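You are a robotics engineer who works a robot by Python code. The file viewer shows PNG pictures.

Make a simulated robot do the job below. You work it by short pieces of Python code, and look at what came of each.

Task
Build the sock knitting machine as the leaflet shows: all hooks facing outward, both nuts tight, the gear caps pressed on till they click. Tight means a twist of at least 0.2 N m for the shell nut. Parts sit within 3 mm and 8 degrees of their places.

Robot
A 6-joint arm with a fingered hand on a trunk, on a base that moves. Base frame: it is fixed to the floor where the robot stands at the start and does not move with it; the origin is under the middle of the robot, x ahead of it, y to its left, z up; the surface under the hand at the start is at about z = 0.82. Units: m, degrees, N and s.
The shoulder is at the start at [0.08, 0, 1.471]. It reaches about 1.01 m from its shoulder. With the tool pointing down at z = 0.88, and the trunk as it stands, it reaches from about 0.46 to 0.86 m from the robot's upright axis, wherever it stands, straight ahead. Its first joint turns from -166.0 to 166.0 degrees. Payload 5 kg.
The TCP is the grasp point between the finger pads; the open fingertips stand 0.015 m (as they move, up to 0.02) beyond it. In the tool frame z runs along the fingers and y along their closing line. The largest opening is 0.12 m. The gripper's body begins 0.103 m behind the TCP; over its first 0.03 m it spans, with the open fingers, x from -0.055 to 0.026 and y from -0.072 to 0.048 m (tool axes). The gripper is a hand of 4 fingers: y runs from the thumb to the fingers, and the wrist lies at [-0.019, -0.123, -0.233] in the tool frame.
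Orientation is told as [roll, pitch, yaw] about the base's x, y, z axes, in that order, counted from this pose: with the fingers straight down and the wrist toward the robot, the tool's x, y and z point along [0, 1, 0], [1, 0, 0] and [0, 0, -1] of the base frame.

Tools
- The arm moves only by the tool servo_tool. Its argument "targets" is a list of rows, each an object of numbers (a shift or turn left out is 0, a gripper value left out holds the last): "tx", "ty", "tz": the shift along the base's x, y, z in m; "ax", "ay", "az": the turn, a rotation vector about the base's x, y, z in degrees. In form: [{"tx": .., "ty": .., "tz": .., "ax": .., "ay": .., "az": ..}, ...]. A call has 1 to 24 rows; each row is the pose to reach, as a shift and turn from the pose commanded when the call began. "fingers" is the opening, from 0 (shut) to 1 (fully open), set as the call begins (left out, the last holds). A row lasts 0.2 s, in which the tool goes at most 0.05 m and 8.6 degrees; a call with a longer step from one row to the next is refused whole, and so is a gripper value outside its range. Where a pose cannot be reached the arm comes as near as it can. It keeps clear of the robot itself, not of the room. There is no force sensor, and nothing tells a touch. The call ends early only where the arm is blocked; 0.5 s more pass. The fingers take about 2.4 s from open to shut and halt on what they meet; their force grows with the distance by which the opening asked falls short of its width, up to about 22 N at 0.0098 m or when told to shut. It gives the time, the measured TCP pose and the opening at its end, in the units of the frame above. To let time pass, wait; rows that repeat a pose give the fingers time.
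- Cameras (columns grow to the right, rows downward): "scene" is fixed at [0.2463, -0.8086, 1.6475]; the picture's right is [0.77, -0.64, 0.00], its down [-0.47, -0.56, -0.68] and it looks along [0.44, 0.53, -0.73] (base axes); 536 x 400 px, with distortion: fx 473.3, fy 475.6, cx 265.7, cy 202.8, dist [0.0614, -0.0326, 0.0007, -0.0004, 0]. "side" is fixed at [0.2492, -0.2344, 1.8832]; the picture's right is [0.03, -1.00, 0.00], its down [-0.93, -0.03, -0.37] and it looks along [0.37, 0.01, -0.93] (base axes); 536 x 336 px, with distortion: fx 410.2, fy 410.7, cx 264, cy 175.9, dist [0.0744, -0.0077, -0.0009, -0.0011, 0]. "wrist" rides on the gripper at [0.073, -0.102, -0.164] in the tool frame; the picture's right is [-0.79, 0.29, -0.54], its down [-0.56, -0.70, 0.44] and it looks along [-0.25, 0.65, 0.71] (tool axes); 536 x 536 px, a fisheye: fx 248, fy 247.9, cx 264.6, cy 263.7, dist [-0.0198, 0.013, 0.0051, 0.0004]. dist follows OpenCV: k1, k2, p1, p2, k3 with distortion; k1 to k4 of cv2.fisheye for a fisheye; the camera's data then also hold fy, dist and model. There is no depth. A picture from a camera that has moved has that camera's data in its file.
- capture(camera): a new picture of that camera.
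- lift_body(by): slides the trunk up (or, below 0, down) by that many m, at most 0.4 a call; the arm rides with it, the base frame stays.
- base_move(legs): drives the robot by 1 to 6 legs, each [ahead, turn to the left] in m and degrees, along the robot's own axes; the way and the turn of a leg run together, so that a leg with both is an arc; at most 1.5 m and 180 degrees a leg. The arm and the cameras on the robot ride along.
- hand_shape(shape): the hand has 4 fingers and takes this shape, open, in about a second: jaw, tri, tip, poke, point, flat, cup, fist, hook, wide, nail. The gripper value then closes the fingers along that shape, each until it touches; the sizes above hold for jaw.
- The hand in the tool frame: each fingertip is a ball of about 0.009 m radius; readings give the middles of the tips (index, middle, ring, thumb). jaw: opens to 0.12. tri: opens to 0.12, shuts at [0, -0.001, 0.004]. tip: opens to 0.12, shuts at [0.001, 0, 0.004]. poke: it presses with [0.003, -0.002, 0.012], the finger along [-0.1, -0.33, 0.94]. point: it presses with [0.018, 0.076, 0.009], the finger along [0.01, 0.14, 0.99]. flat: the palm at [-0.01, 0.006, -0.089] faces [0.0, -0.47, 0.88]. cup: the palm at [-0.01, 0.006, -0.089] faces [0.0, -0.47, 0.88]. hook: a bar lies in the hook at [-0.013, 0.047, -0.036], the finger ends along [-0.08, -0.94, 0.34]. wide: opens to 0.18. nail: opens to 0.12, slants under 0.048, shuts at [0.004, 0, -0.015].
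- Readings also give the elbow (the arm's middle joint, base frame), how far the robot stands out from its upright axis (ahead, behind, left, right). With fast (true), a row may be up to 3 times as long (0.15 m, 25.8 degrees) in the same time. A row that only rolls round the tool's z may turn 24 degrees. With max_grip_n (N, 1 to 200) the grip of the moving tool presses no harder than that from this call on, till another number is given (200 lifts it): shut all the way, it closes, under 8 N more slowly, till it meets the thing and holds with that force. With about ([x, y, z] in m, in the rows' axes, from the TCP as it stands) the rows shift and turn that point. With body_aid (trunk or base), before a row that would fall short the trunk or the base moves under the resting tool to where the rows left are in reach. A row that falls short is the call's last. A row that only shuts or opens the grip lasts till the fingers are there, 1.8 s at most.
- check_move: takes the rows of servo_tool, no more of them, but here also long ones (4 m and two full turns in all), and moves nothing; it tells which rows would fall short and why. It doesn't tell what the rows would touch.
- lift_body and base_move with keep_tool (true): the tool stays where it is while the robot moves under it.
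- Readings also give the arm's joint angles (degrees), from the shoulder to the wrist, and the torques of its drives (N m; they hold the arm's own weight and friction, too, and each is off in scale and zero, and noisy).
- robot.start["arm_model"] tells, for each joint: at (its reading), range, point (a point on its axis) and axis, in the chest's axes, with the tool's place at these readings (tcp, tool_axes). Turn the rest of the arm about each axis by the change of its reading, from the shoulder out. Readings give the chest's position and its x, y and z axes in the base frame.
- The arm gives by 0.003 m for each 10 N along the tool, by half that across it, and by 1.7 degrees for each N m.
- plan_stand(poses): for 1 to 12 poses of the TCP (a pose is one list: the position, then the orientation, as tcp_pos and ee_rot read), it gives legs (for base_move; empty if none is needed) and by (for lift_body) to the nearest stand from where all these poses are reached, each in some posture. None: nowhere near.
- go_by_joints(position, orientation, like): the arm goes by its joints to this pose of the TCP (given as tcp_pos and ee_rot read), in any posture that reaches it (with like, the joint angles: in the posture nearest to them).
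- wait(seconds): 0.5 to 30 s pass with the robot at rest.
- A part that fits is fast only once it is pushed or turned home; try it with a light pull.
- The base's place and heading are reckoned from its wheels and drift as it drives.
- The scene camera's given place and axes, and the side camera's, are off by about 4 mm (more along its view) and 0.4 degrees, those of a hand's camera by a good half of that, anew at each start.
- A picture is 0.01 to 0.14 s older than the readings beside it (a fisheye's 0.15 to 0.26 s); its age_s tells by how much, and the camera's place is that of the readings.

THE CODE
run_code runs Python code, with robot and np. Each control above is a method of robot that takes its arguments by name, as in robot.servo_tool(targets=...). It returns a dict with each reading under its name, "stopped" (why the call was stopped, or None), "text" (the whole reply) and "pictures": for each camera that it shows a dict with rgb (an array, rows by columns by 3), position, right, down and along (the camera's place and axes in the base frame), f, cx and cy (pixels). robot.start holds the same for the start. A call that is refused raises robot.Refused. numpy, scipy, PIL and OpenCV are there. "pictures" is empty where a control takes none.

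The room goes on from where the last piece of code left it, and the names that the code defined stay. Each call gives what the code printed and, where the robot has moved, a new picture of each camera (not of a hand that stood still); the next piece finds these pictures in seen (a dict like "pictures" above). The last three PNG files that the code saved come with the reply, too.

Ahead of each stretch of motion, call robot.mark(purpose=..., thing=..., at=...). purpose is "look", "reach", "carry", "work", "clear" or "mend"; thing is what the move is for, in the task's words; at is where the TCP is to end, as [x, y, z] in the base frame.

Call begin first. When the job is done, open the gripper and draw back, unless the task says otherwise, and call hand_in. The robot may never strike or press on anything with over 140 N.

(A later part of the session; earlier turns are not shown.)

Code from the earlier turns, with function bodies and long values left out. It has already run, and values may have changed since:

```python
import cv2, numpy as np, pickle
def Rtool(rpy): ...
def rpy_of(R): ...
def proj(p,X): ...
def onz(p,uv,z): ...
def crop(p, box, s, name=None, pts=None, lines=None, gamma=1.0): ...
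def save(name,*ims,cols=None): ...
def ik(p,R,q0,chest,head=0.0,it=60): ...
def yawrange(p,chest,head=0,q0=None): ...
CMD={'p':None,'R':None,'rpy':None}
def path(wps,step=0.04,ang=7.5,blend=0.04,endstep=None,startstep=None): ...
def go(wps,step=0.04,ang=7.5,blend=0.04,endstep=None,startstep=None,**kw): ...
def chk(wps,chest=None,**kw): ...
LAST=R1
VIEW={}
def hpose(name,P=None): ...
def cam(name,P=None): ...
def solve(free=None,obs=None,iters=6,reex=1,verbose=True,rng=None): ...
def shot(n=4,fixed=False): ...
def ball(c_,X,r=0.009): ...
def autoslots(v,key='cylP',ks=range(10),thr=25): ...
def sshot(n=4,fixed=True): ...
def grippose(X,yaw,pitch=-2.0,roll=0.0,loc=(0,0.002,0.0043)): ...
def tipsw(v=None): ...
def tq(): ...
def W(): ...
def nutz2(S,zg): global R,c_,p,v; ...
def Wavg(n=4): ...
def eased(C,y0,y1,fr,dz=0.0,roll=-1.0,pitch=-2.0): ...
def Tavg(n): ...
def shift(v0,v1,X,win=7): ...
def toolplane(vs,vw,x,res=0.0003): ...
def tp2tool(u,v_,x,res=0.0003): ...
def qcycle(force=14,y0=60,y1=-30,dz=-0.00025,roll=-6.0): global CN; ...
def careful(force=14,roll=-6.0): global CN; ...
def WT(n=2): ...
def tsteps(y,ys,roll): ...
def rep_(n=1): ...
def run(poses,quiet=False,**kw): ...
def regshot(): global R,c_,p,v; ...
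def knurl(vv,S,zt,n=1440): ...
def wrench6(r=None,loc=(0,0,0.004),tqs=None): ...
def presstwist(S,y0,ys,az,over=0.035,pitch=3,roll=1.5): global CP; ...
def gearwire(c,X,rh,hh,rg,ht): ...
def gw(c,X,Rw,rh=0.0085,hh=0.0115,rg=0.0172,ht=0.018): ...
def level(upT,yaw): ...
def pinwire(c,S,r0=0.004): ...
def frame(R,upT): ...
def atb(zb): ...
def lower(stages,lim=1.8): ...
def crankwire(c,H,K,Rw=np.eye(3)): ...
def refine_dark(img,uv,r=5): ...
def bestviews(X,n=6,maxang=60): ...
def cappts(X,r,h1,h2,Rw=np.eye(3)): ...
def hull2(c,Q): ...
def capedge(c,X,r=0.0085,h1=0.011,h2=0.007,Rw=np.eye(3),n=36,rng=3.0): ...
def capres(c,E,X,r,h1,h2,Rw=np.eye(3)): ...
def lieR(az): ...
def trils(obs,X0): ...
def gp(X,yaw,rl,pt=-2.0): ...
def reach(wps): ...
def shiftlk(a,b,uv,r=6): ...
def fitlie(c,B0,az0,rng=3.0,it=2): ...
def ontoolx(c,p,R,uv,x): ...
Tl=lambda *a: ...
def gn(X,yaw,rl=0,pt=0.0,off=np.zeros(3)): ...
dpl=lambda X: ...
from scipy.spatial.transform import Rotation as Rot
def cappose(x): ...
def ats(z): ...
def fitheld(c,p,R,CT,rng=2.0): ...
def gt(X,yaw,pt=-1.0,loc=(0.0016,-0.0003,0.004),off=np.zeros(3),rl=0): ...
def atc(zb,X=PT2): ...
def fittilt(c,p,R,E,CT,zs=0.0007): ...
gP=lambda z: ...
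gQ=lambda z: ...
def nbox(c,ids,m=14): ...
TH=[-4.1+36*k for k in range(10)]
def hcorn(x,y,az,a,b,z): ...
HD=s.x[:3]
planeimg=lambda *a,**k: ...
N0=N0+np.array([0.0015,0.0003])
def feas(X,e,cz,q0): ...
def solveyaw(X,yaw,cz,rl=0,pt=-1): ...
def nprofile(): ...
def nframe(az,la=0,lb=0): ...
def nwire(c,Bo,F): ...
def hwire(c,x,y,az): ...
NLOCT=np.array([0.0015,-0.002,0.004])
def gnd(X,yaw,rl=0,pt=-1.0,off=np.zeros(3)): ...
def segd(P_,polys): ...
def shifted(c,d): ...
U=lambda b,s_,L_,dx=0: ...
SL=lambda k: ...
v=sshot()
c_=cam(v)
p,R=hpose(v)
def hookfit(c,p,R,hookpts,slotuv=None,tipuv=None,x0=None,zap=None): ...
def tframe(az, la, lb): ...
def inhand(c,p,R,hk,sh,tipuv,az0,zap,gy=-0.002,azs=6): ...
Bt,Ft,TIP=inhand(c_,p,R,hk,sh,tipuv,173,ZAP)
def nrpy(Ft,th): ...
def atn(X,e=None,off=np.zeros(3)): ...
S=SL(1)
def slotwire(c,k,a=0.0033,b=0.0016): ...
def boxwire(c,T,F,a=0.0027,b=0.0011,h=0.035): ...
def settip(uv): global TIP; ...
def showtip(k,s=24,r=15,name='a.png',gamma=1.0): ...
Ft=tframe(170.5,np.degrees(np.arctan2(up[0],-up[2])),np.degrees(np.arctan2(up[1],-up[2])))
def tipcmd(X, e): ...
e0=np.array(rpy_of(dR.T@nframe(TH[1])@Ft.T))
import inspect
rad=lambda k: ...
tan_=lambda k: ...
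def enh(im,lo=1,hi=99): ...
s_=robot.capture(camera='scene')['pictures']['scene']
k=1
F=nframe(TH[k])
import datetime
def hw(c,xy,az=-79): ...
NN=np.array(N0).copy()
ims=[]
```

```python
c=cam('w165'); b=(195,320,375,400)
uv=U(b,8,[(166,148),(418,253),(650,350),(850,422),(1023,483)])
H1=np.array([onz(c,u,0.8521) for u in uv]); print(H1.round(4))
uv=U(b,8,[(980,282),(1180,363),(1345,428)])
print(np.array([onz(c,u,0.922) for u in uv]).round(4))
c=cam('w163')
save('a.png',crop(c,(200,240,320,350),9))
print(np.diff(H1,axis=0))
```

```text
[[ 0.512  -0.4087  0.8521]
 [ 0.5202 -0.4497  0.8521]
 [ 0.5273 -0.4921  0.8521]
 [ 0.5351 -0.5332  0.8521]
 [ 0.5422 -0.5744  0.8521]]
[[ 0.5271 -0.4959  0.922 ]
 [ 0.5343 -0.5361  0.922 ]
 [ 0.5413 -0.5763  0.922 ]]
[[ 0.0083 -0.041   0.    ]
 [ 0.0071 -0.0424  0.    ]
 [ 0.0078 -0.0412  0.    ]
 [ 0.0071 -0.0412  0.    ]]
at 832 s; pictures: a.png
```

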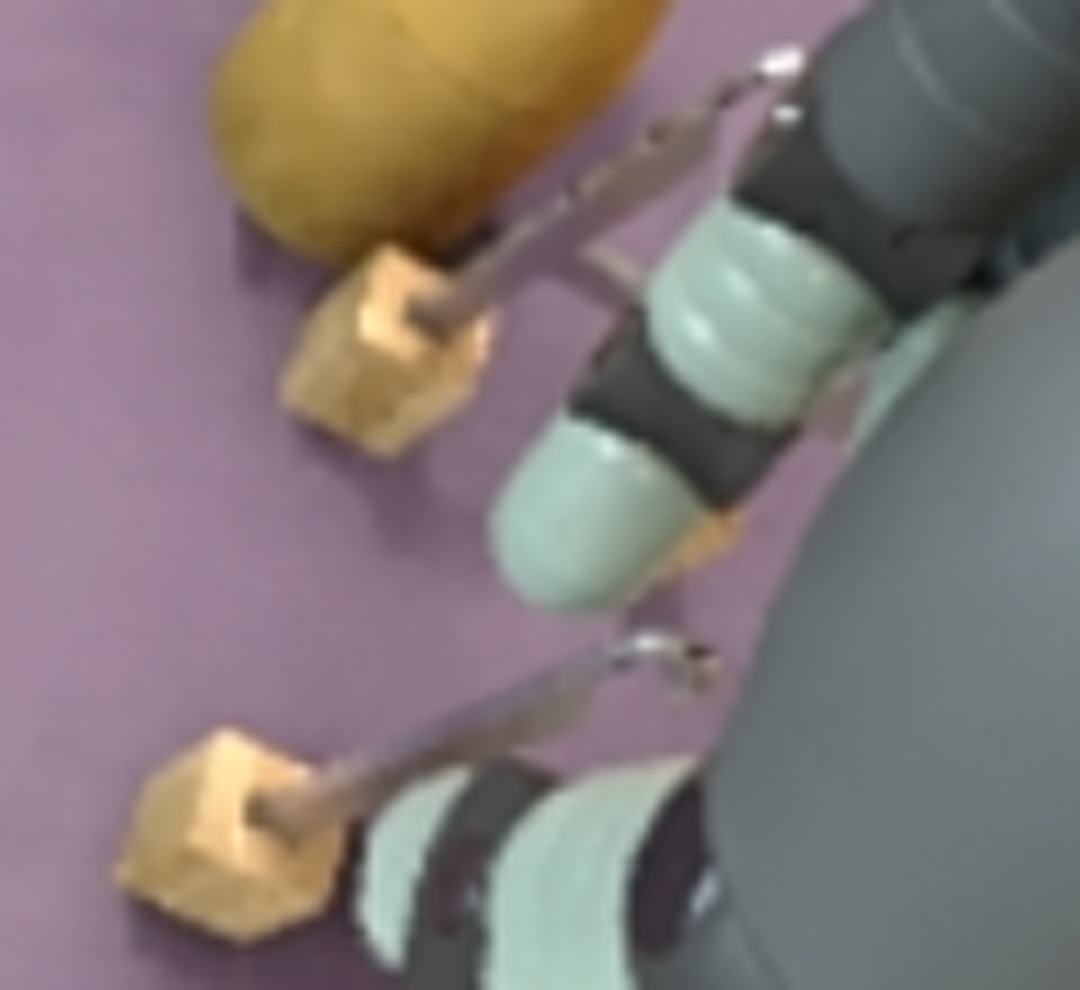

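```python
FtA=Ft.copy(); TIPA=TIP.copy()
for k in [6,7,8,9,0]:
    e=nrpy(FtA,TH[k]); print(k,TH[k],e)
    X=SL(k)
    for dz in [0.03,-0.01]:
        pp=X+[0,0,dz]-Rtool(e)@TIPA
        print('  ',pp.round(4), end='')
    print()
HS=np.array([[0.5118+0.00757*i,-0.4089-0.0414*i] for i in range(5)])
eA=np.array([0,-1.,5])
P1=np.r_[HS[1]+[0.0034,-0.0045],0.9038]
e6=nrpy(FtA,TH[6]); 
if e6[2]>180: e6[2]-=360
Q=SL(6)-Rtool(e6)@TIPA
print(reach([(Q+[0,0,0.05],[0,0,20]),(Q+[0,0,0.03],e6),(Q+[0,0,0.0],e6),(Q+[0,0,-0.012],e6)]))
chk([(CMD['p']+[0,0,0.03],e0),(P1+[0,0,0.08],eA),(P1,eA),(P1+[0,0,0.08],eA),(Q+[0,0,0.03],e6),(Q+[0,0,-0.012],e6)])
```

```text
6 211.9 [ -3.8179  -5.9246 -67.1864]
   [ 0.4825 -0.005   1.0061]   [ 0.4825 -0.005   0.9661]
7 247.9 [ -3.8179  -5.9246 -31.1864]
   [ 0.5047 -0.0236  1.0061]   [ 0.5047 -0.0236  0.9661]
8 283.9 [-3.8179 -5.9246  4.8136]
   [ 0.5336 -0.0256  1.0061]   [ 0.5336 -0.0256  0.9661]
9 319.9 [-3.8179 -5.9246 40.8136]
   [ 0.5581 -0.0102  1.0061]   [ 0.5581 -0.0102  0.9661]
0 -4.1 [-3.8179 -5.9246 76.8136]
   [0.5689 0.0166 1.0061]   [0.5689 0.0166 0.9661]
would fall short: row 2, 3, 4 (row 2: joint 5 at its end (1 is at the 
rows 32 max ik err 0.0325 qmin [ -34.  -15.    0.   80.  -46. -115.  -94.] qmax [ 58.  20.   0. 124.  44. -70.  97.] max dq 17.2
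at 832 s; pictures: scene, wrist, side
```

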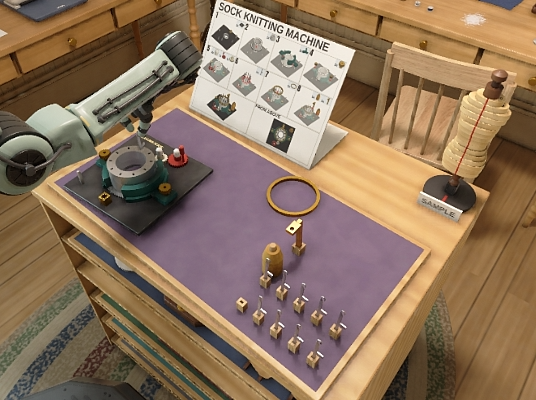

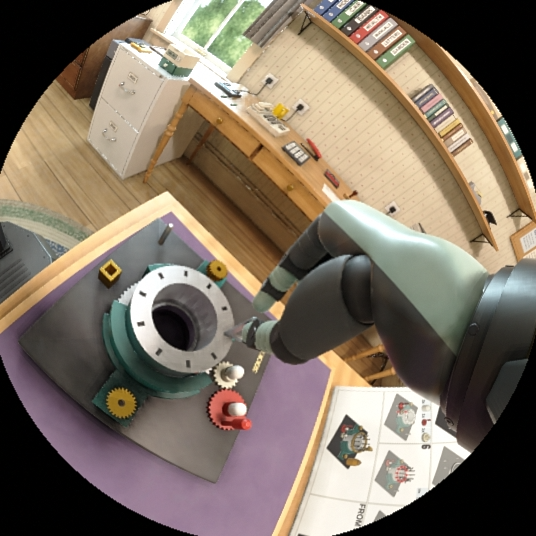

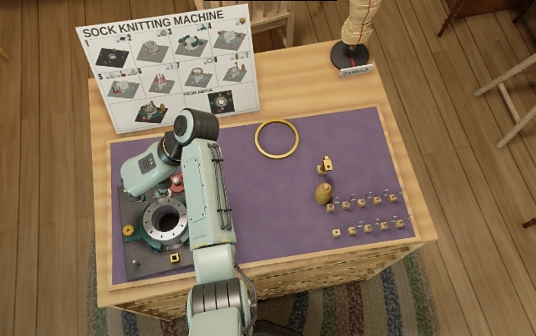

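```python
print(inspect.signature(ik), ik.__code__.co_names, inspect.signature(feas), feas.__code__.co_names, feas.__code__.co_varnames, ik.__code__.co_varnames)
print(LAST.keys())
print([ (j['range']) for j in robot.start['arm_model']['joints']] if 'joints' in robot.start['arm_model'] else robot.start['arm_model'])
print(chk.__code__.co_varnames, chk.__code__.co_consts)
```

```text
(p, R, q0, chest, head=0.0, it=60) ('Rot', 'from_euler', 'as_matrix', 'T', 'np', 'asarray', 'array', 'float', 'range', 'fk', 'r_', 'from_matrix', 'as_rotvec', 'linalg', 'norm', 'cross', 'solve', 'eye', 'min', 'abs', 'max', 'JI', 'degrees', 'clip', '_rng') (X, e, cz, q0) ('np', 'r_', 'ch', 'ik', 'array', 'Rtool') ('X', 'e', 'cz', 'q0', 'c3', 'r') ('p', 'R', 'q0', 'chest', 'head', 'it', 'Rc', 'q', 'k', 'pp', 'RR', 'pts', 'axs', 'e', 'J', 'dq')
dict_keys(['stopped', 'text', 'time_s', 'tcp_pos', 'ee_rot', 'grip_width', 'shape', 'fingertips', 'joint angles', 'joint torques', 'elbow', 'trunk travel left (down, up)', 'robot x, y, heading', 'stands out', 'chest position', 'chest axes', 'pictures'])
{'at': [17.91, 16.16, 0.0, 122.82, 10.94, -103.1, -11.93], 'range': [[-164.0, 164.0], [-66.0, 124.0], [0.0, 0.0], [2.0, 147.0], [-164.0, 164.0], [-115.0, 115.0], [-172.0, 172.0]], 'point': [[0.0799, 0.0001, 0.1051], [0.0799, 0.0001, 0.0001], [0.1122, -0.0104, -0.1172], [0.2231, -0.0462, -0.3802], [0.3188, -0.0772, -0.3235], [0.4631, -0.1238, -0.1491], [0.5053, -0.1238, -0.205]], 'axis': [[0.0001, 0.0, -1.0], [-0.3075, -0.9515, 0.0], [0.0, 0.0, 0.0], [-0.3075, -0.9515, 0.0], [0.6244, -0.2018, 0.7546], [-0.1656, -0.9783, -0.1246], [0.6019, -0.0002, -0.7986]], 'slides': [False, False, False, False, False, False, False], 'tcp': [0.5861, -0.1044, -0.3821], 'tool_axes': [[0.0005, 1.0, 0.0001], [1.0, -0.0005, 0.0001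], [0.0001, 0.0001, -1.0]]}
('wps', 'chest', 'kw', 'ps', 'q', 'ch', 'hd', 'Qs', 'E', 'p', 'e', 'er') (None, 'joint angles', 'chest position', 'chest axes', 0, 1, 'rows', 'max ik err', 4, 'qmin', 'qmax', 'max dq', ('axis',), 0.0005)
at 832 s; pictures: none, as the robot has not moved
```

```python
CH=np.array(LAST['chest position']); print(CH, LAST['trunk travel left (down, up)'], LAST['chest axes'][0])
HDG=np.degrees(np.arctan2(LAST['chest axes'][0][1],LAST['chest axes'][0][0]))
def ikp(pp,e,cz=None,q0=None):
    c3=CH.copy()
    if cz: c3[2]=cz
    q=np.array(q0 if q0 is not None else [10,10,0,100,0,-90,-e[2]+10.],float)
    q[6]=np.clip(q[6],-165,165)
    r=ik(pp,Rtool(e),q,c3,HDG,it=120)
    return r
print(ikp(CMD['p'],e0))
Gt=np.array([0.0011,-0.0008,0.0046])
def FtRoll(F,a): return Rot.from_rotvec([0,np.radians(a),0]).as_matrix()@F
for k in [6]:
    for a in [-20,-15,-10,-5,0,5,10,15,20]:
        F=FtRoll(FtA,a); T=Gt-0.0668*F[:,2]
        e=nrpy(F,TH[k]); out=[]
        for dz in [0.03,0.01,-0.01]:
            r=ikp(SL(k)+[0,0,dz]-Rtool(e)@T,e); out.append((round(r[0][5],1),round(r[1],4)))
        print(k,a,e.round(1),out)
```

```text
[ 0.0362 -0.2125  1.5491] [-0.83, 0.01] [0.9754, 0.2204, -0.0001]
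(array([   1.2143,   20.2056,    0.    ,   76.9473,   43.8201, -100.1502,  -95.6779]), np.float64(4.4042505935934154e-08))
6 -20 [ 16.2  -5.9 -67.2] [(np.float64(-109.6), np.float64(0.0)), (np.float64(-107.4), np.float64(0.0)), (np.float64(-105.1), np.float64(0.0))]
6 -15 [ 11.2  -5.9 -67.2] [(np.float64(-113.1), np.float64(0.0)), (np.float64(-110.8), np.float64(0.0)), (np.float64(-108.5), np.float64(0.0))]
6 -10 [  6.2  -5.9 -67.2] [(np.float64(-115.0), np.float64(0.0082)), (np.float64(-114.1), np.float64(0.0)), (np.float64(-111.8), np.float64(0.0))]
6 -5 [  1.2  -5.9 -67.2] [(np.float64(-115.0), np.float64(0.0264)), (np.float64(-115.0), np.float64(0.0127)), (np.float64(-114.8), np.float64(0.0))]
6 0 [ -3.8  -5.9 -67.2] [(np.float64(-115.0), np.float64(0.0438)), (np.float64(-115.0), np.float64(0.0296)), (np.float64(-115.0), np.float64(0.0154))]
6 5 [ -8.8  -5.9 -67.2] [(np.float64(-115.0), np.float64(0.0599)), (np.float64(-115.0), np.float64(0.0454)), (np.float64(-115.0), np.float64(0.0307))]
6 10 [-13.8  -5.9 -67.2] [(np.float64(-115.0), np.float64(0.0746)), (np.float64(-115.0), np.float64(0.0597)), (np.float64(-115.0), np.float64(0.0446))]
6 15 [-18.8  -5.9 -67.2] [(np.float64(-115.0), np.float64(0.0877)), (np.float64(-115.0), np.float64(0.0724)), (np.float64(-115.0), np.float64(0.0567))]
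6 20 [-23.8  -5.9 -67.2] [(np.float64(-115.0), np.float64(0.0988)), (np.float64(-115.0), np.float64(0.0831)), (np.float64(-115.0), np.float64(0.0668))]
at 832 s; pictures: none, as the robot has not moved
```

```python
def scan(k,F0,As,cz=None):
    for a in As:
        F=FtRoll(F0,-a); T=Gt-0.0668*F[:,2]
        e=nrpy(F,TH[k]); out=[]
        if e[2]<-120: e[2]+=360
        for dz in [0.04,0.01,-0.01]:
            r=ikp(SL(k)+[0,0,dz]-Rtool(e)@T,e,cz); out.append((float(round(r[0][5],1)),float(round(r[0][6],0)),float(round(r[0][3],0)),float(round(r[1],4))))
        print(k,TH[k],'pickroll',a,e.round(1),out)
for k in [7,8,9,0]: scan(k,FtA,[0,5,10])
FtB=FtA@np.diag([-1,-1,1]); FtB=FtRoll(FtB,7.6)
print(FtB)
for k in [2,3,4,5]: scan(k,FtB,[12])
print(LAST['fingertips'])
```

```text
7 247.9 pickroll 0 [ -3.8  -5.9 -31.2] [(-98.9, 61.0, 114.0, 0.0), (-95.1, 64.0, 110.0, 0.0), (-92.6, 66.0, 107.0, 0.0)]
7 247.9 pickroll 5 [  1.2  -5.9 -31.2] [(-94.7, 63.0, 117.0, 0.0), (-90.8, 67.0, 112.0, 0.0), (-88.2, 69.0, 109.0, 0.0)]
7 247.9 pickroll 10 [  6.2  -5.9 -31.2] [(-90.0, 66.0, 119.0, 0.0), (-85.9, 69.0, 115.0, 0.0), (-83.2, 71.0, 112.0, 0.0)]
8 283.9 pickroll 0 [-3.8 -5.9  4.8] [(-74.3, 22.0, 120.0, 0.0), (-69.4, 24.0, 116.0, 0.0), (-66.2, 25.0, 113.0, 0.0)]
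8 283.9 pickroll 5 [ 1.2 -5.9  4.8] [(-71.7, 21.0, 121.0, 0.0), (-66.6, 22.0, 117.0, 0.0), (-63.2, 23.0, 114.0, 0.0)]
8 283.9 pickroll 10 [ 6.2 -5.9  4.8] [(-69.1, 19.0, 121.0, 0.0), (-63.9, 20.0, 117.0, 0.0), (-60.5, 20.0, 114.0, 0.0)]
9 319.9 pickroll 0 [-3.8 -5.9 40.8] [(-72.4, -27.0, 116.0, 0.0), (-67.4, -28.0, 111.0, 0.0), (-64.2, -29.0, 109.0, 0.0)]
9 319.9 pickroll 5 [ 1.2 -5.9 40.8] [(-74.8, -28.0, 114.0, 0.0), (-70.0, -30.0, 110.0, 0.0), (-66.9, -31.0, 107.0, 0.0)]
9 319.9 pickroll 10 [ 6.2 -5.9 40.8] [(-77.1, -28.0, 112.0, 0.0), (-72.6, -31.0, 108.0, 0.0), (-69.6, -32.0, 105.0, 0.0)]
0 -4.1 pickroll 0 [-3.8 -5.9 76.8] [(-88.3, -62.0, 102.0, 0.0), (-84.4, -65.0, 98.0, 0.0), (-81.8, -67.0, 95.0, 0.0)]
0 -4.1 pickroll 5 [ 1.2 -5.9 76.8] [(-91.5, -61.0, 98.0, 0.0), (-87.8, -64.0, 94.0, 0.0), (-85.3, -66.0, 91.0, 0.0)]
0 -4.1 pickroll 10 [ 6.2 -5.9 76.8] [(-94.4, -59.0, 94.0, 0.0), (-90.8, -62.0, 90.0, 0.0), (-88.4, -65.0, 87.0, 0.0)]
[[ 0.9647 -0.175  -0.1969]
 [-0.1571 -0.9822  0.1032]
 [-0.2115 -0.0686 -0.975 ]]
2 67.9 pickroll 12 [  0.6  -5.9 -31.2] [(-97.1, 68.0, 103.0, 0.0), (-93.5, 71.0, 99.0, 0.0), (-91.0, 74.0, 96.0, 0.0)]
3 103.9 pickroll 12 [ 0.6 -5.9  4.8] [(-76.8, 35.0, 117.0, 0.0), (-72.1, 37.0, 112.0, 0.0), (-69.1, 38.0, 110.0, 0.0)]
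4 139.9 pickroll 12 [ 0.6 -5.9 40.8] [(-71.0, -15.0, 121.0, 0.0), (-65.9, -16.0, 117.0, 0.0), (-62.6, -17.0, 114.0, 0.0)]
5 175.9 pickroll 12 [ 0.6 -5.9 76.8] [(-91.4, -57.0, 114.0, 0.0), (-87.4, -60.0, 110.0, 0.0), (-84.8, -62.0, 107.0, 0.0)]
[[0.0013, 0.0146, 0.0045], [-0.0111, -0.0055, -0.0584], [-0.0326, -0.0077, -0.0656], [0.0004, -0.016, 0.004]]
at 832 s; pictures: none, as the robot has not moved
```

```python
robot.mark(purpose='reach',thing='needle',at=P1.round(3).tolist())
P=CMD['p'].copy()
wps=[(P+[0,0,0.035],e0),(np.r_[P1[:2]+[0.005,0.08],0.985],[0,-1,15]),(P1+[0,0,0.045],eA),(P1,eA)]
chk(wps)
go(wps,step=0.045,ang=8,blend=0.03,endstep=0.012,startstep=0.015,fingers=0.16)
sshot(); c_=cam(v) if False else None
```

```text
rows 19 max ik err 0.0 qmin [   1.   -0.    0.   80.   29. -104.  -94.] qmax [ 58.  20.   0. 109.  44. -71. -50.] max dq 5.8
t 836.0 stop None tcp [0.5221, -0.4537, 0.9012] [0.1, -1.0, 4.6] err mm [-0.7  1.1 -2.6] w 0.0188 q [58.3, 3.3, 0.0, 91.2, 30.2, -70.9, -54.2] tq [-0.37, 14.43, -0.26, 10.79, 0.86, 0.73, 0.06] chest z 1.5491
  TEXT: ["joints allow a turn about the tool's z of: [200.0, -130.0]"]
w172 hand-tcp mm [-0.7 -0.5  0.8] rot [-0.01 -0.85  4.71] [ 0.1 -1.   4.7]
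at 836 s; pictures: scene, wrist, side
```

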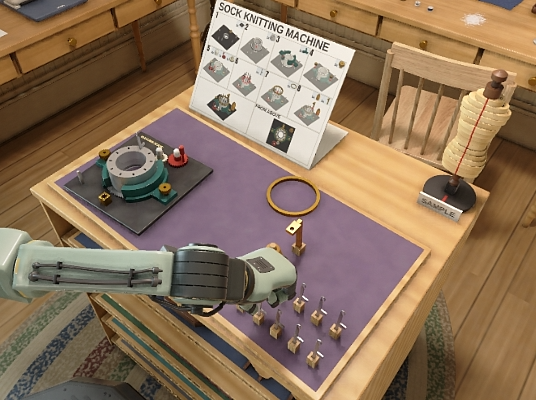

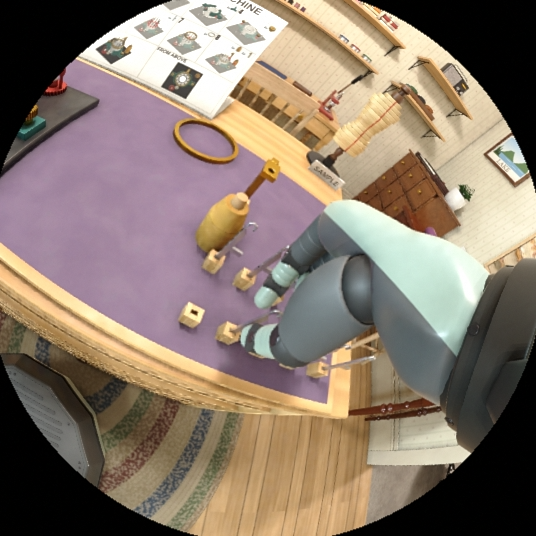

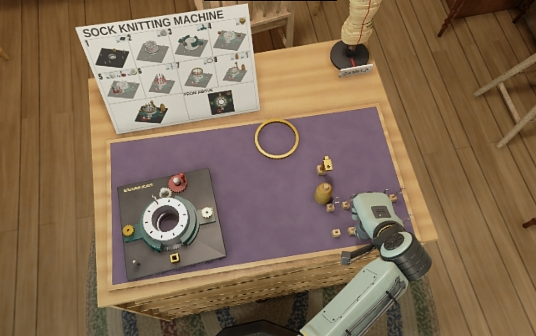

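```python
def lastv(): return sorted([k for k in VIEW if k[0]=='w' and k[1:].isdigit()],key=lambda s:int(s[1:]))[-1]
vv=lastv(); print(vv, hpose(vv)[0])
BX=(210,290,290,350)
save('a.png',crop(cam('w163'),BX,9),crop(cam(vv),BX,9))
s_=robot.capture(camera='scene')['pictures']['scene']; d_=robot.capture(camera='side')['pictures']['side']
save('b.png',crop(s_,(100,120,180,200),8),crop(d_,(135,180,205,250),9))
```

```text
w172 [ 0.5222 -0.4536  0.9016]
at 836 s; pictures: a.png, b.png
```

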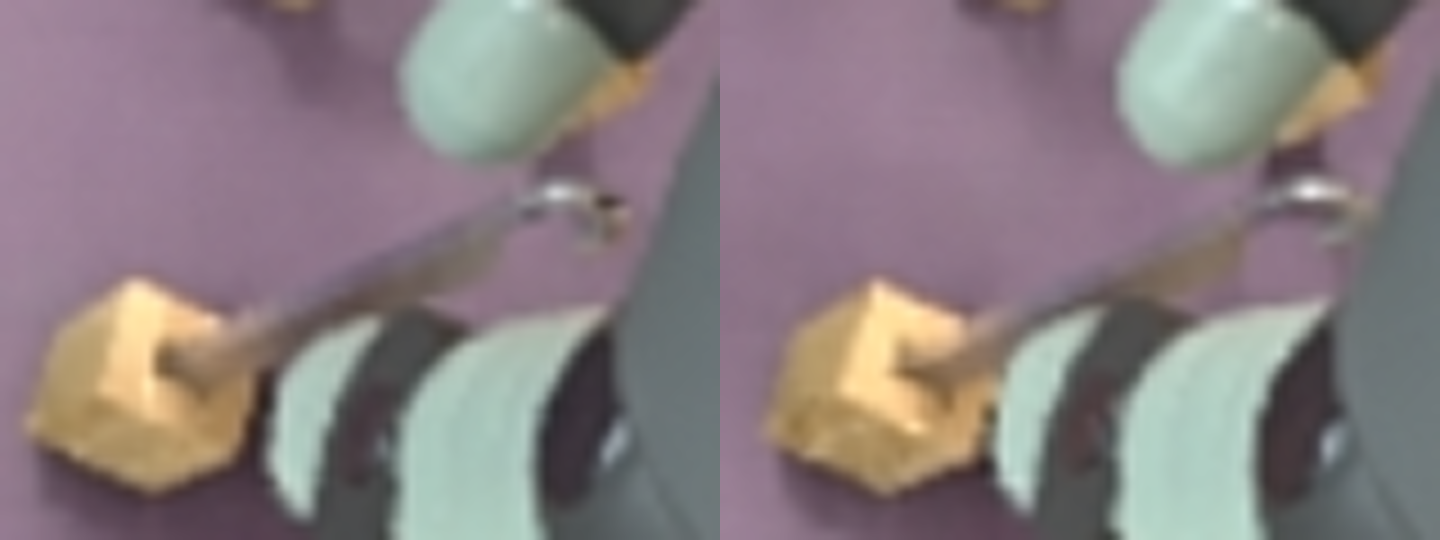

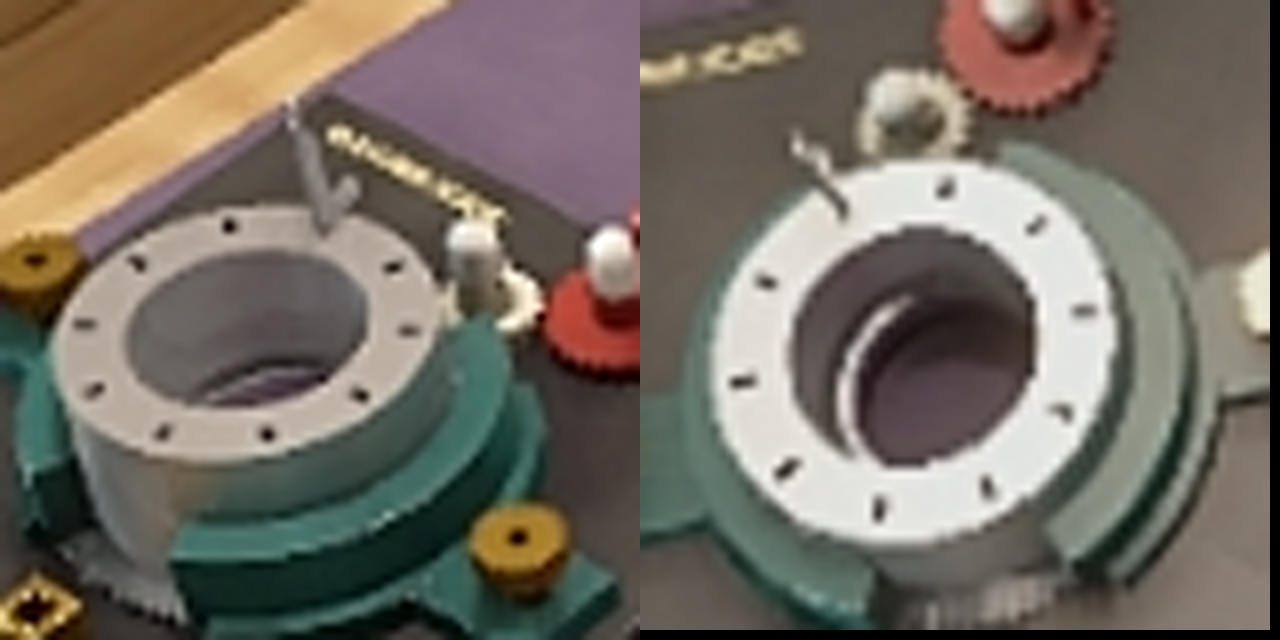

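```python
pr,Rr=hpose('w163'); Href=onz(cam('w163'),np.array([272.2,311.4]),0.922); Xref=pr+Rr@NLOCT; HOFF=Xref-Href; print('HOFF',HOFF, Xref)
def gripcorr(vv,huv):
    pp,RR=hpose(vv); H=onz(cam(vv),np.array(huv,float),0.922); d=H+HOFF-(pp+RR@NLOCT); print('hook',H.round(4),'corr mm',(d*1000).round(1)); return d
d=gripcorr(vv,U(BX,9,[(589,192)])[0])
P=CMD['p']+d
run([(P,eA)]*2,quiet=True)
run([(P,eA)]*3,fingers=0,max_grip_n=4)
sshot(); vv=lastv()
save('a.png',crop(cam('w164'),BX,9),crop(cam(vv),BX,9))
```

```text
HOFF [ 0.0021  0.0002 -0.0222] [ 0.5131 -0.4121  0.8998]
hook [ 0.5182 -0.4534  0.922 ] corr mm [ 0.2 -1.   2.3]
t 838.7 stop None tcp [0.5228, -0.455, 0.9041] [0.1, -1.0, 4.7] err mm [-0.1  0.8 -2. ] w 0.0008 q [58.4, 3.4, 0.0, 91.5, 30.1, -71.1, -54.1] tq [0.0, 14.68, -0.2, 10.92, 0.98, 0.66, 0.08] chest z 1.5491
  TEXT: ["joints allow a turn about the tool's z of: [200.0, -130.0]"]
w173 hand-tcp mm [-0.2  0.7  1.3] rot [ 0.06 -0.9   4.73] [ 0.1 -1.   4.7]
at 839 s; pictures: scene, wrist, side, a.png
```

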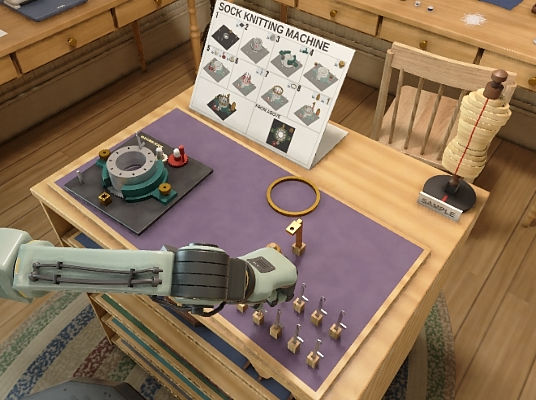

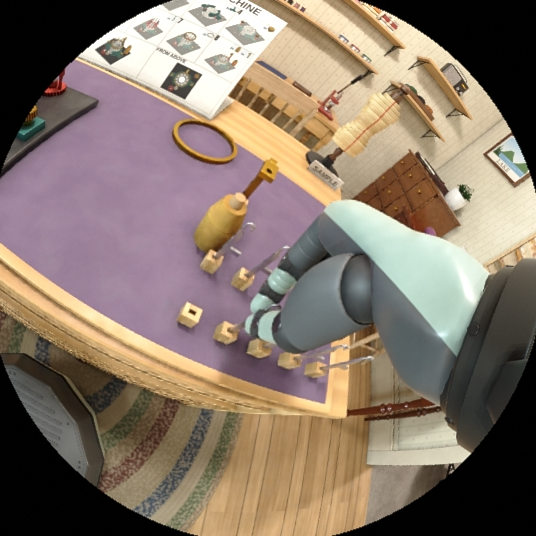

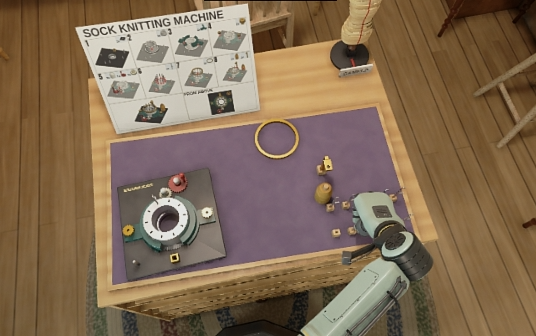

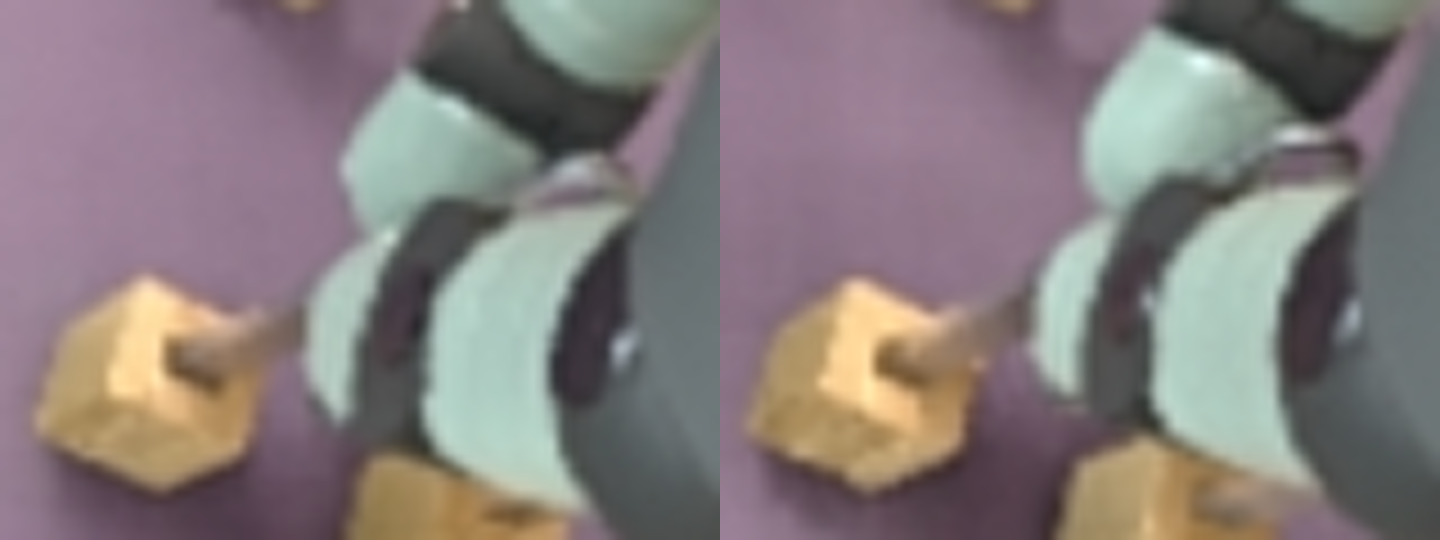

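```python
def placepose(k,F,T,dz,off=np.zeros(3)):
    e=nrpy(F,TH[k]).copy()
    if e[2]<-120: e[2]+=360
    return SL(k)+[0,0,dz]+off-Rtool(e)@T, e
k=0; S=SL(k); Ft=FtA.copy(); TIP=TIPA.copy()
Q,e0=placepose(k,Ft,TIP,0.007)
robot.mark(purpose='carry',thing='needle',at=(Q-[0,0,0.016]).round(3).tolist())
P=CMD['p'].copy()
run([(P+[0,0,h],eA) for h in (0.004,0.011,0.02,0.032)],quiet=True)
wps=[(P+[0,0,0.075],eA),(Q+[-0.005,-0.07,0.025],e0+[0,0,-8]),(Q+[0,0,0.012],e0),(Q,e0)]
go(wps,step=0.04,ang=7,blend=0.03,endstep=0.008,startstep=0.02)
regshot(); showtip(k,name='a.png')
save('b.png',enh(crop(cam('w168'),(205,295,285,355),9)),enh(crop(c_,(205,295,285,355),9)))
```

```text
t 843.9 stop None tcp [0.5686, 0.0177, 0.9822] [-3.5, -5.7, 76.5] err mm [-0.3  1.1 -0.9] w 0.0 q [3.5, 7.6, 0.0, 97.7, 37.5, -84.0, -65.1] tq [-0.15, 16.42, -0.37, 10.19, 1.02, 0.46, 0.1] chest z 1.5491
  TEXT: ["joints allow a turn about the tool's z of: [160.0, -60.0]"]
w174 hand-tcp mm [ 0.5 -1.3  0.9] rot [-3.75 -5.62 76.44] [-3.7 -5.7 76.5]
box (208, 322, 238, 352) x 24 tip-slot [-0.2 -0.7  7.1]
at 844 s; pictures: scene, wrist, side, a.png, b.png
```

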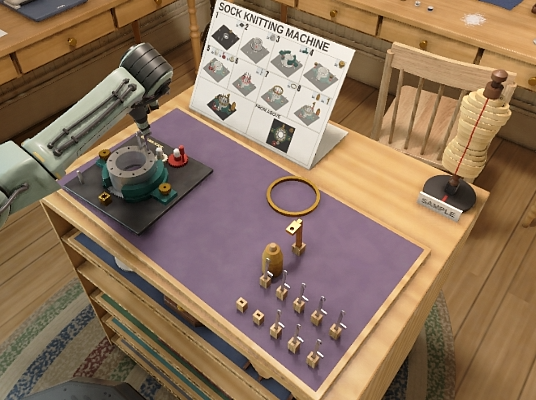

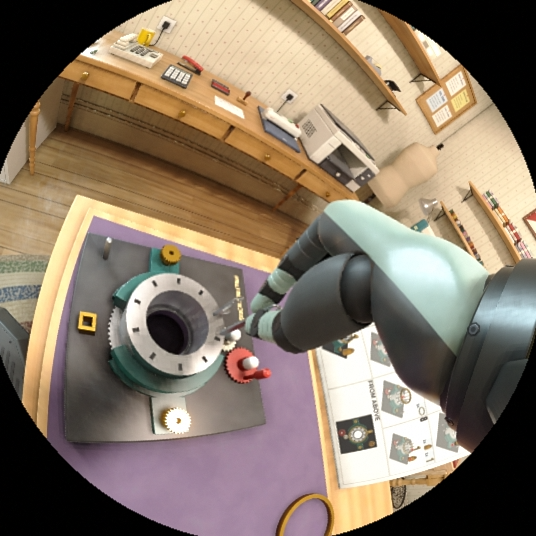

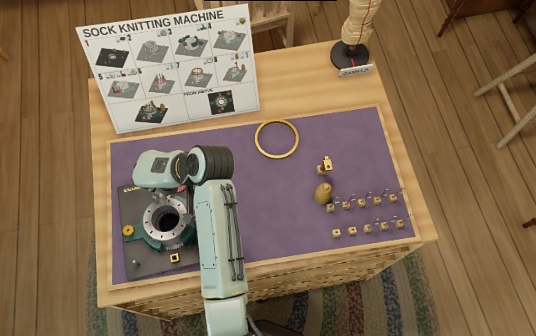

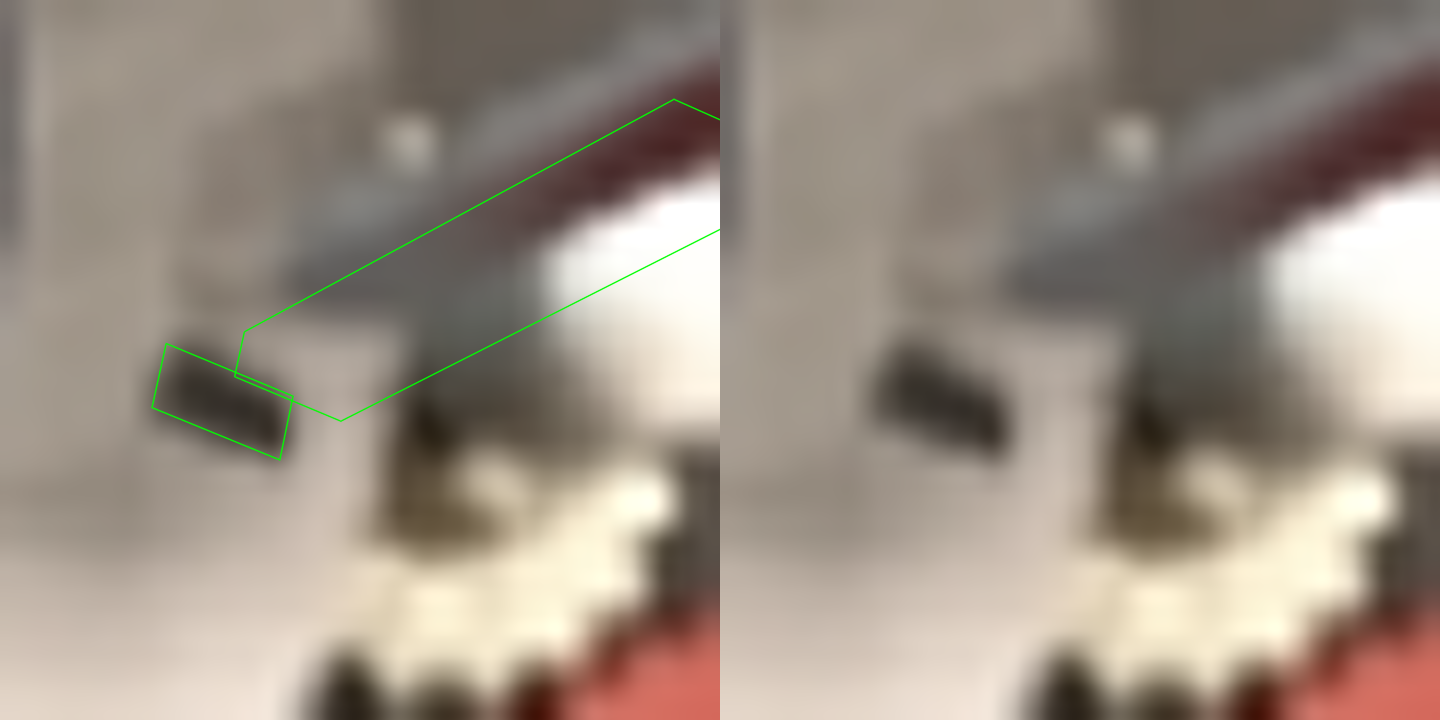

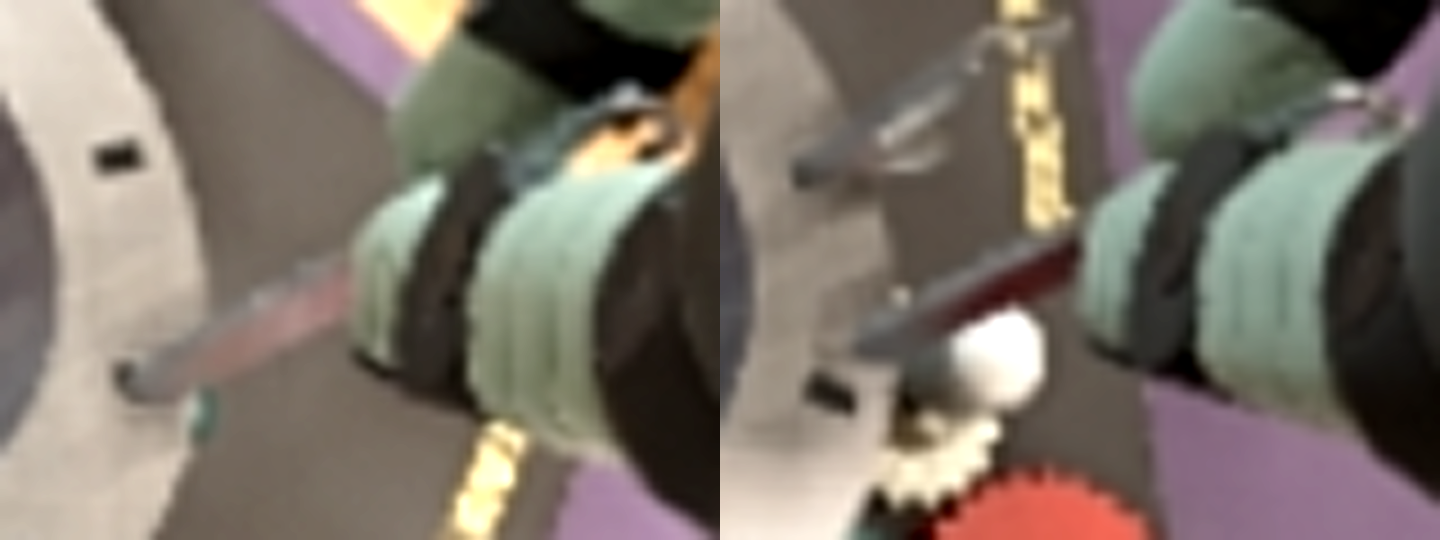

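```python
def rayT(vn,uv,zt):
    c=cam(vn); pp,RR=hpose(vn); X=onz(c,np.array(uv,float),0.0); o=np.array(c['position'])
    d=RR.T@(X-o); o=RR.T@(o-pp); return o+d*(zt-o[2])/d[2]
hk0=rayT('w168',U((205,295,285,355),9,[(628,97)])[0],-0.0180)
HKN=FtA.T@(hk0-TIPA); print('hook highlight in needle frame',HKN)
def updF(huv,az):
    global Ft
    hk=rayT(v,huv,TIP[2]-(Ft@HKN)[2]*-1 if False else (TIP+Ft@HKN)[2])
    for it in range(4):
        u=hk-TIP-Ft[:,0]*HKN[0]-Ft[:,1]*HKN[1]; u/=np.linalg.norm(u)
        x=np.array([np.cos(np.radians(az)),np.sin(np.radians(az)),0]); x-=u*(u@x); x/=np.linalg.norm(x)
        Ft=np.c_[x,np.cross(u,x),u]
    print('up in tool',u.round(4),'rpy',nrpy(Ft,TH[k]).round(2))
def TB(s=24,r=15):
    u=np.round(proj(c_,p+R@TIP)).astype(int).ravel(); return (u[0]-r,u[1]-r,u[0]+r,u[1]+r)
settip(U((208,322,238,352),24,[(338,275)])[0])
updF(U((205,295,285,355),9,[(626,92)])[0],171)
print(TIP); showtip(k,name='a.png')
```

```text
hook highlight in needle frame [-0.0016  0.0009  0.0895]
tip moved [-0.2  5.6  0.6] tip-slot [1.3 4.7 7.1]
up in tool [-0.0633  0.0493 -0.9968] rpy [-3.64 -2.83 77.07]
[ 0.0053 -0.0021  0.0714]
box (210, 318, 240, 348) x 24 tip-slot [1.3 4.7 7.1]
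at 844 s; pictures: a.png
```

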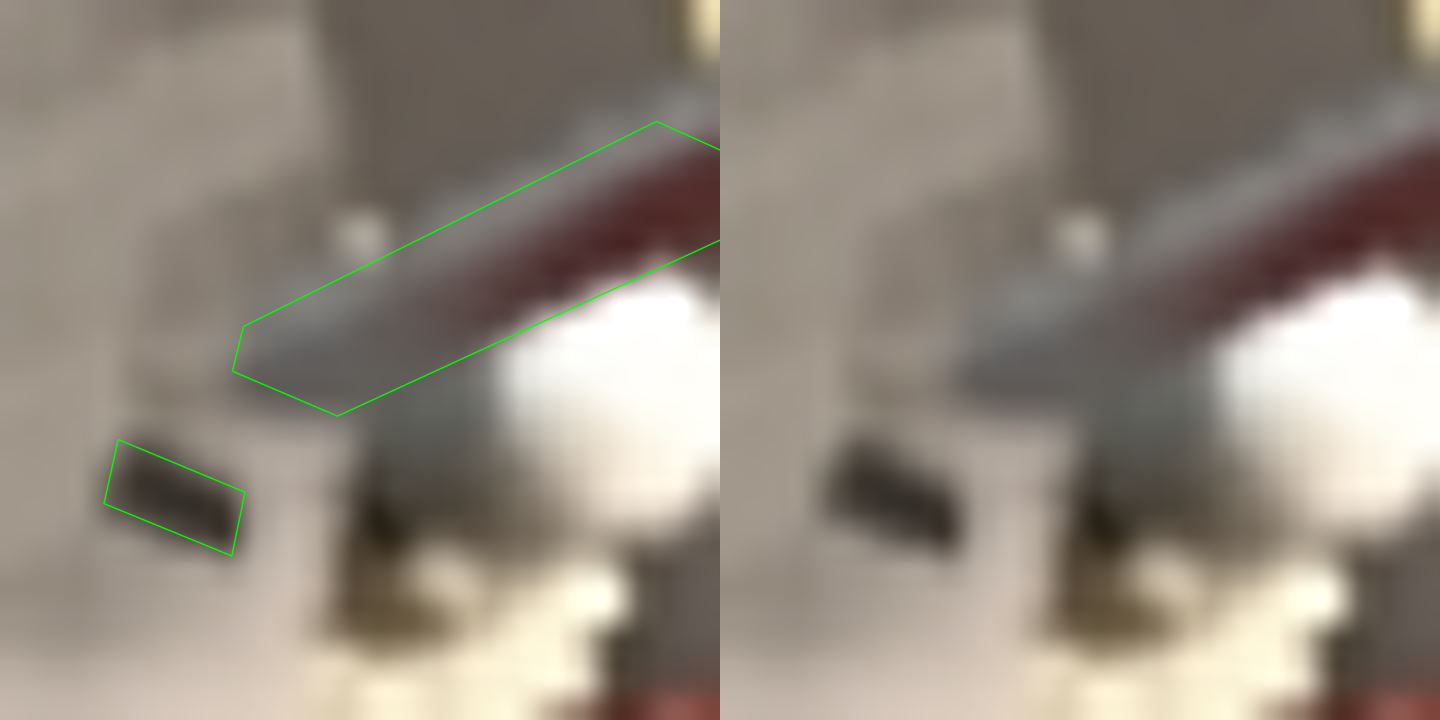

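```python
e0=nrpy(Ft,TH[k])
a_=tipcmd(S+[0,0,0.004],e0); b_=tipcmd(S+[0,0,0.0015],e0); print(a_,b_)
run([a_,b_])
regshot(); showtip(k,name='a.png')
```

```text
(array([0.5687, 0.0157, 0.9802]), array([-3.6364, -2.828 , 77.0683])) (array([0.5687, 0.0157, 0.9777]), array([-3.6364, -2.828 , 77.0683]))
t 845.1 stop None tcp [0.5693, 0.0161, 0.9765] [-3.6, -2.8, 76.4] err mm [ 0.6  0.4 -1.2] w 0.0 q [2.2, 8.2, 0.0, 97.1, 34.4, -84.6, -64.0] tq [0.79, 15.87, -0.22, 10.14, 1.1, 0.68, 0.02] chest z 1.5491
  TEXT: ["joints allow a turn about the tool's z of: [160.0, -60.0]"]
w175 hand-tcp mm [-1.8 -1.4 -0.8] rot [-3.74 -2.76 76.39] [-3.8 -2.8 76.4]
box (210, 318, 240, 348) x 24 tip-slot [0.5 0.3 0.5]
at 846 s; pictures: scene, wrist, side, a.png
```

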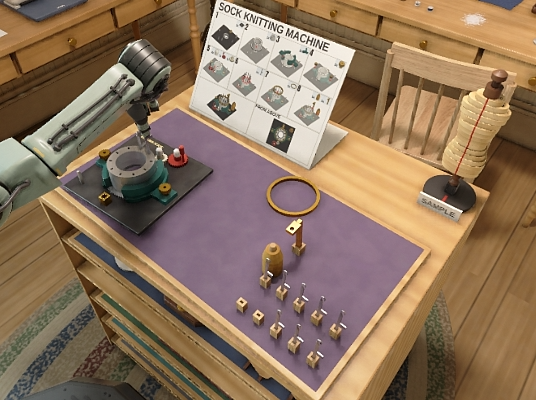

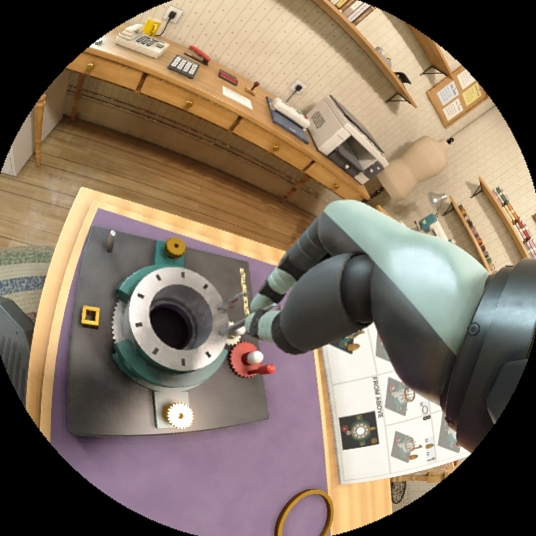

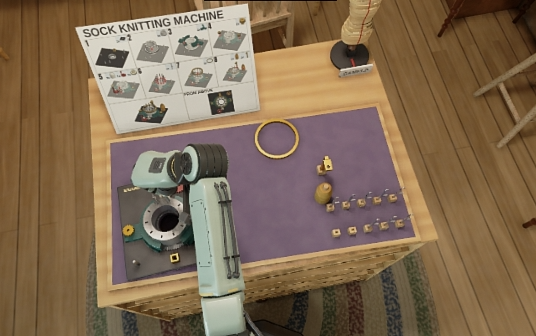

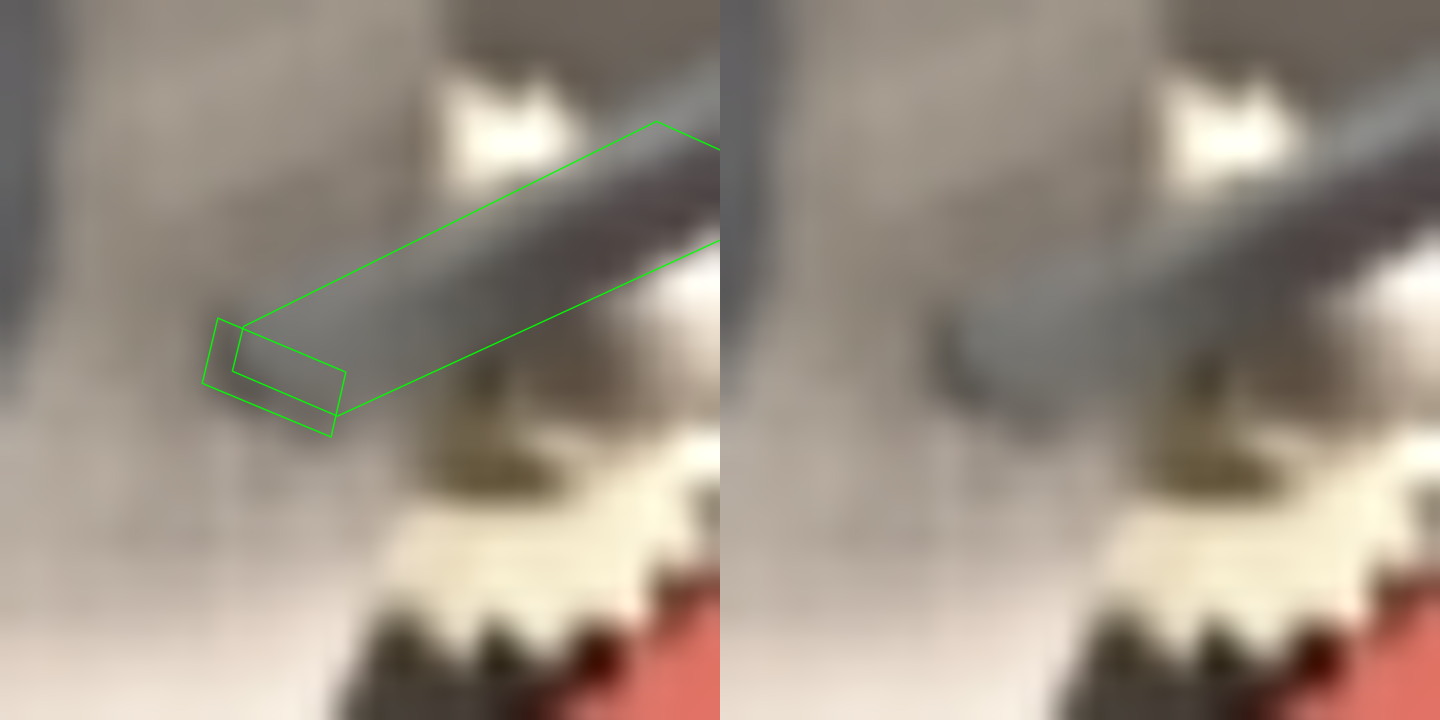

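```python
HB=(205,290,290,350)
def cmp2(a,b,name='b.png'): save(name,enh(crop(a,HB,8)),enh(crop(b,HB,8)))
cprev=c_
run([tipcmd(S+[0,0,z],e0) for z in (-0.001,-0.004,-0.008)])
regshot(); print(W(), 'tip-slot',((p+R@TIP-S)*1000).round(1)); cmp2(cprev,c_)
```

```text
t 846.6 stop None tcp [0.5691, 0.0157, 0.9667] [-3.6, -2.8, 76.4] err mm [ 0.9  0.4 -2.5] w 0.0019 q [2.3, 8.1, 0.0, 95.7, 34.6, -83.4, -64.8] tq [0.31, 16.13, -0.16, 10.55, 1.02, 0.6, 0.03] chest z 1.5491
  TEXT: ["joints allow a turn about the tool's z of: [160.0, -70.0]"]
w176 hand-tcp mm [-1.  -0.5  1.1] rot [-3.63 -2.73 76.4 ] [-3.6 -2.8 76.4]
[ 0.04 -0.09  0.15 -0.03] tip-slot [ 0.8  0.4 -8.2]
at 847 s; pictures: scene, wrist, side, b.png
```

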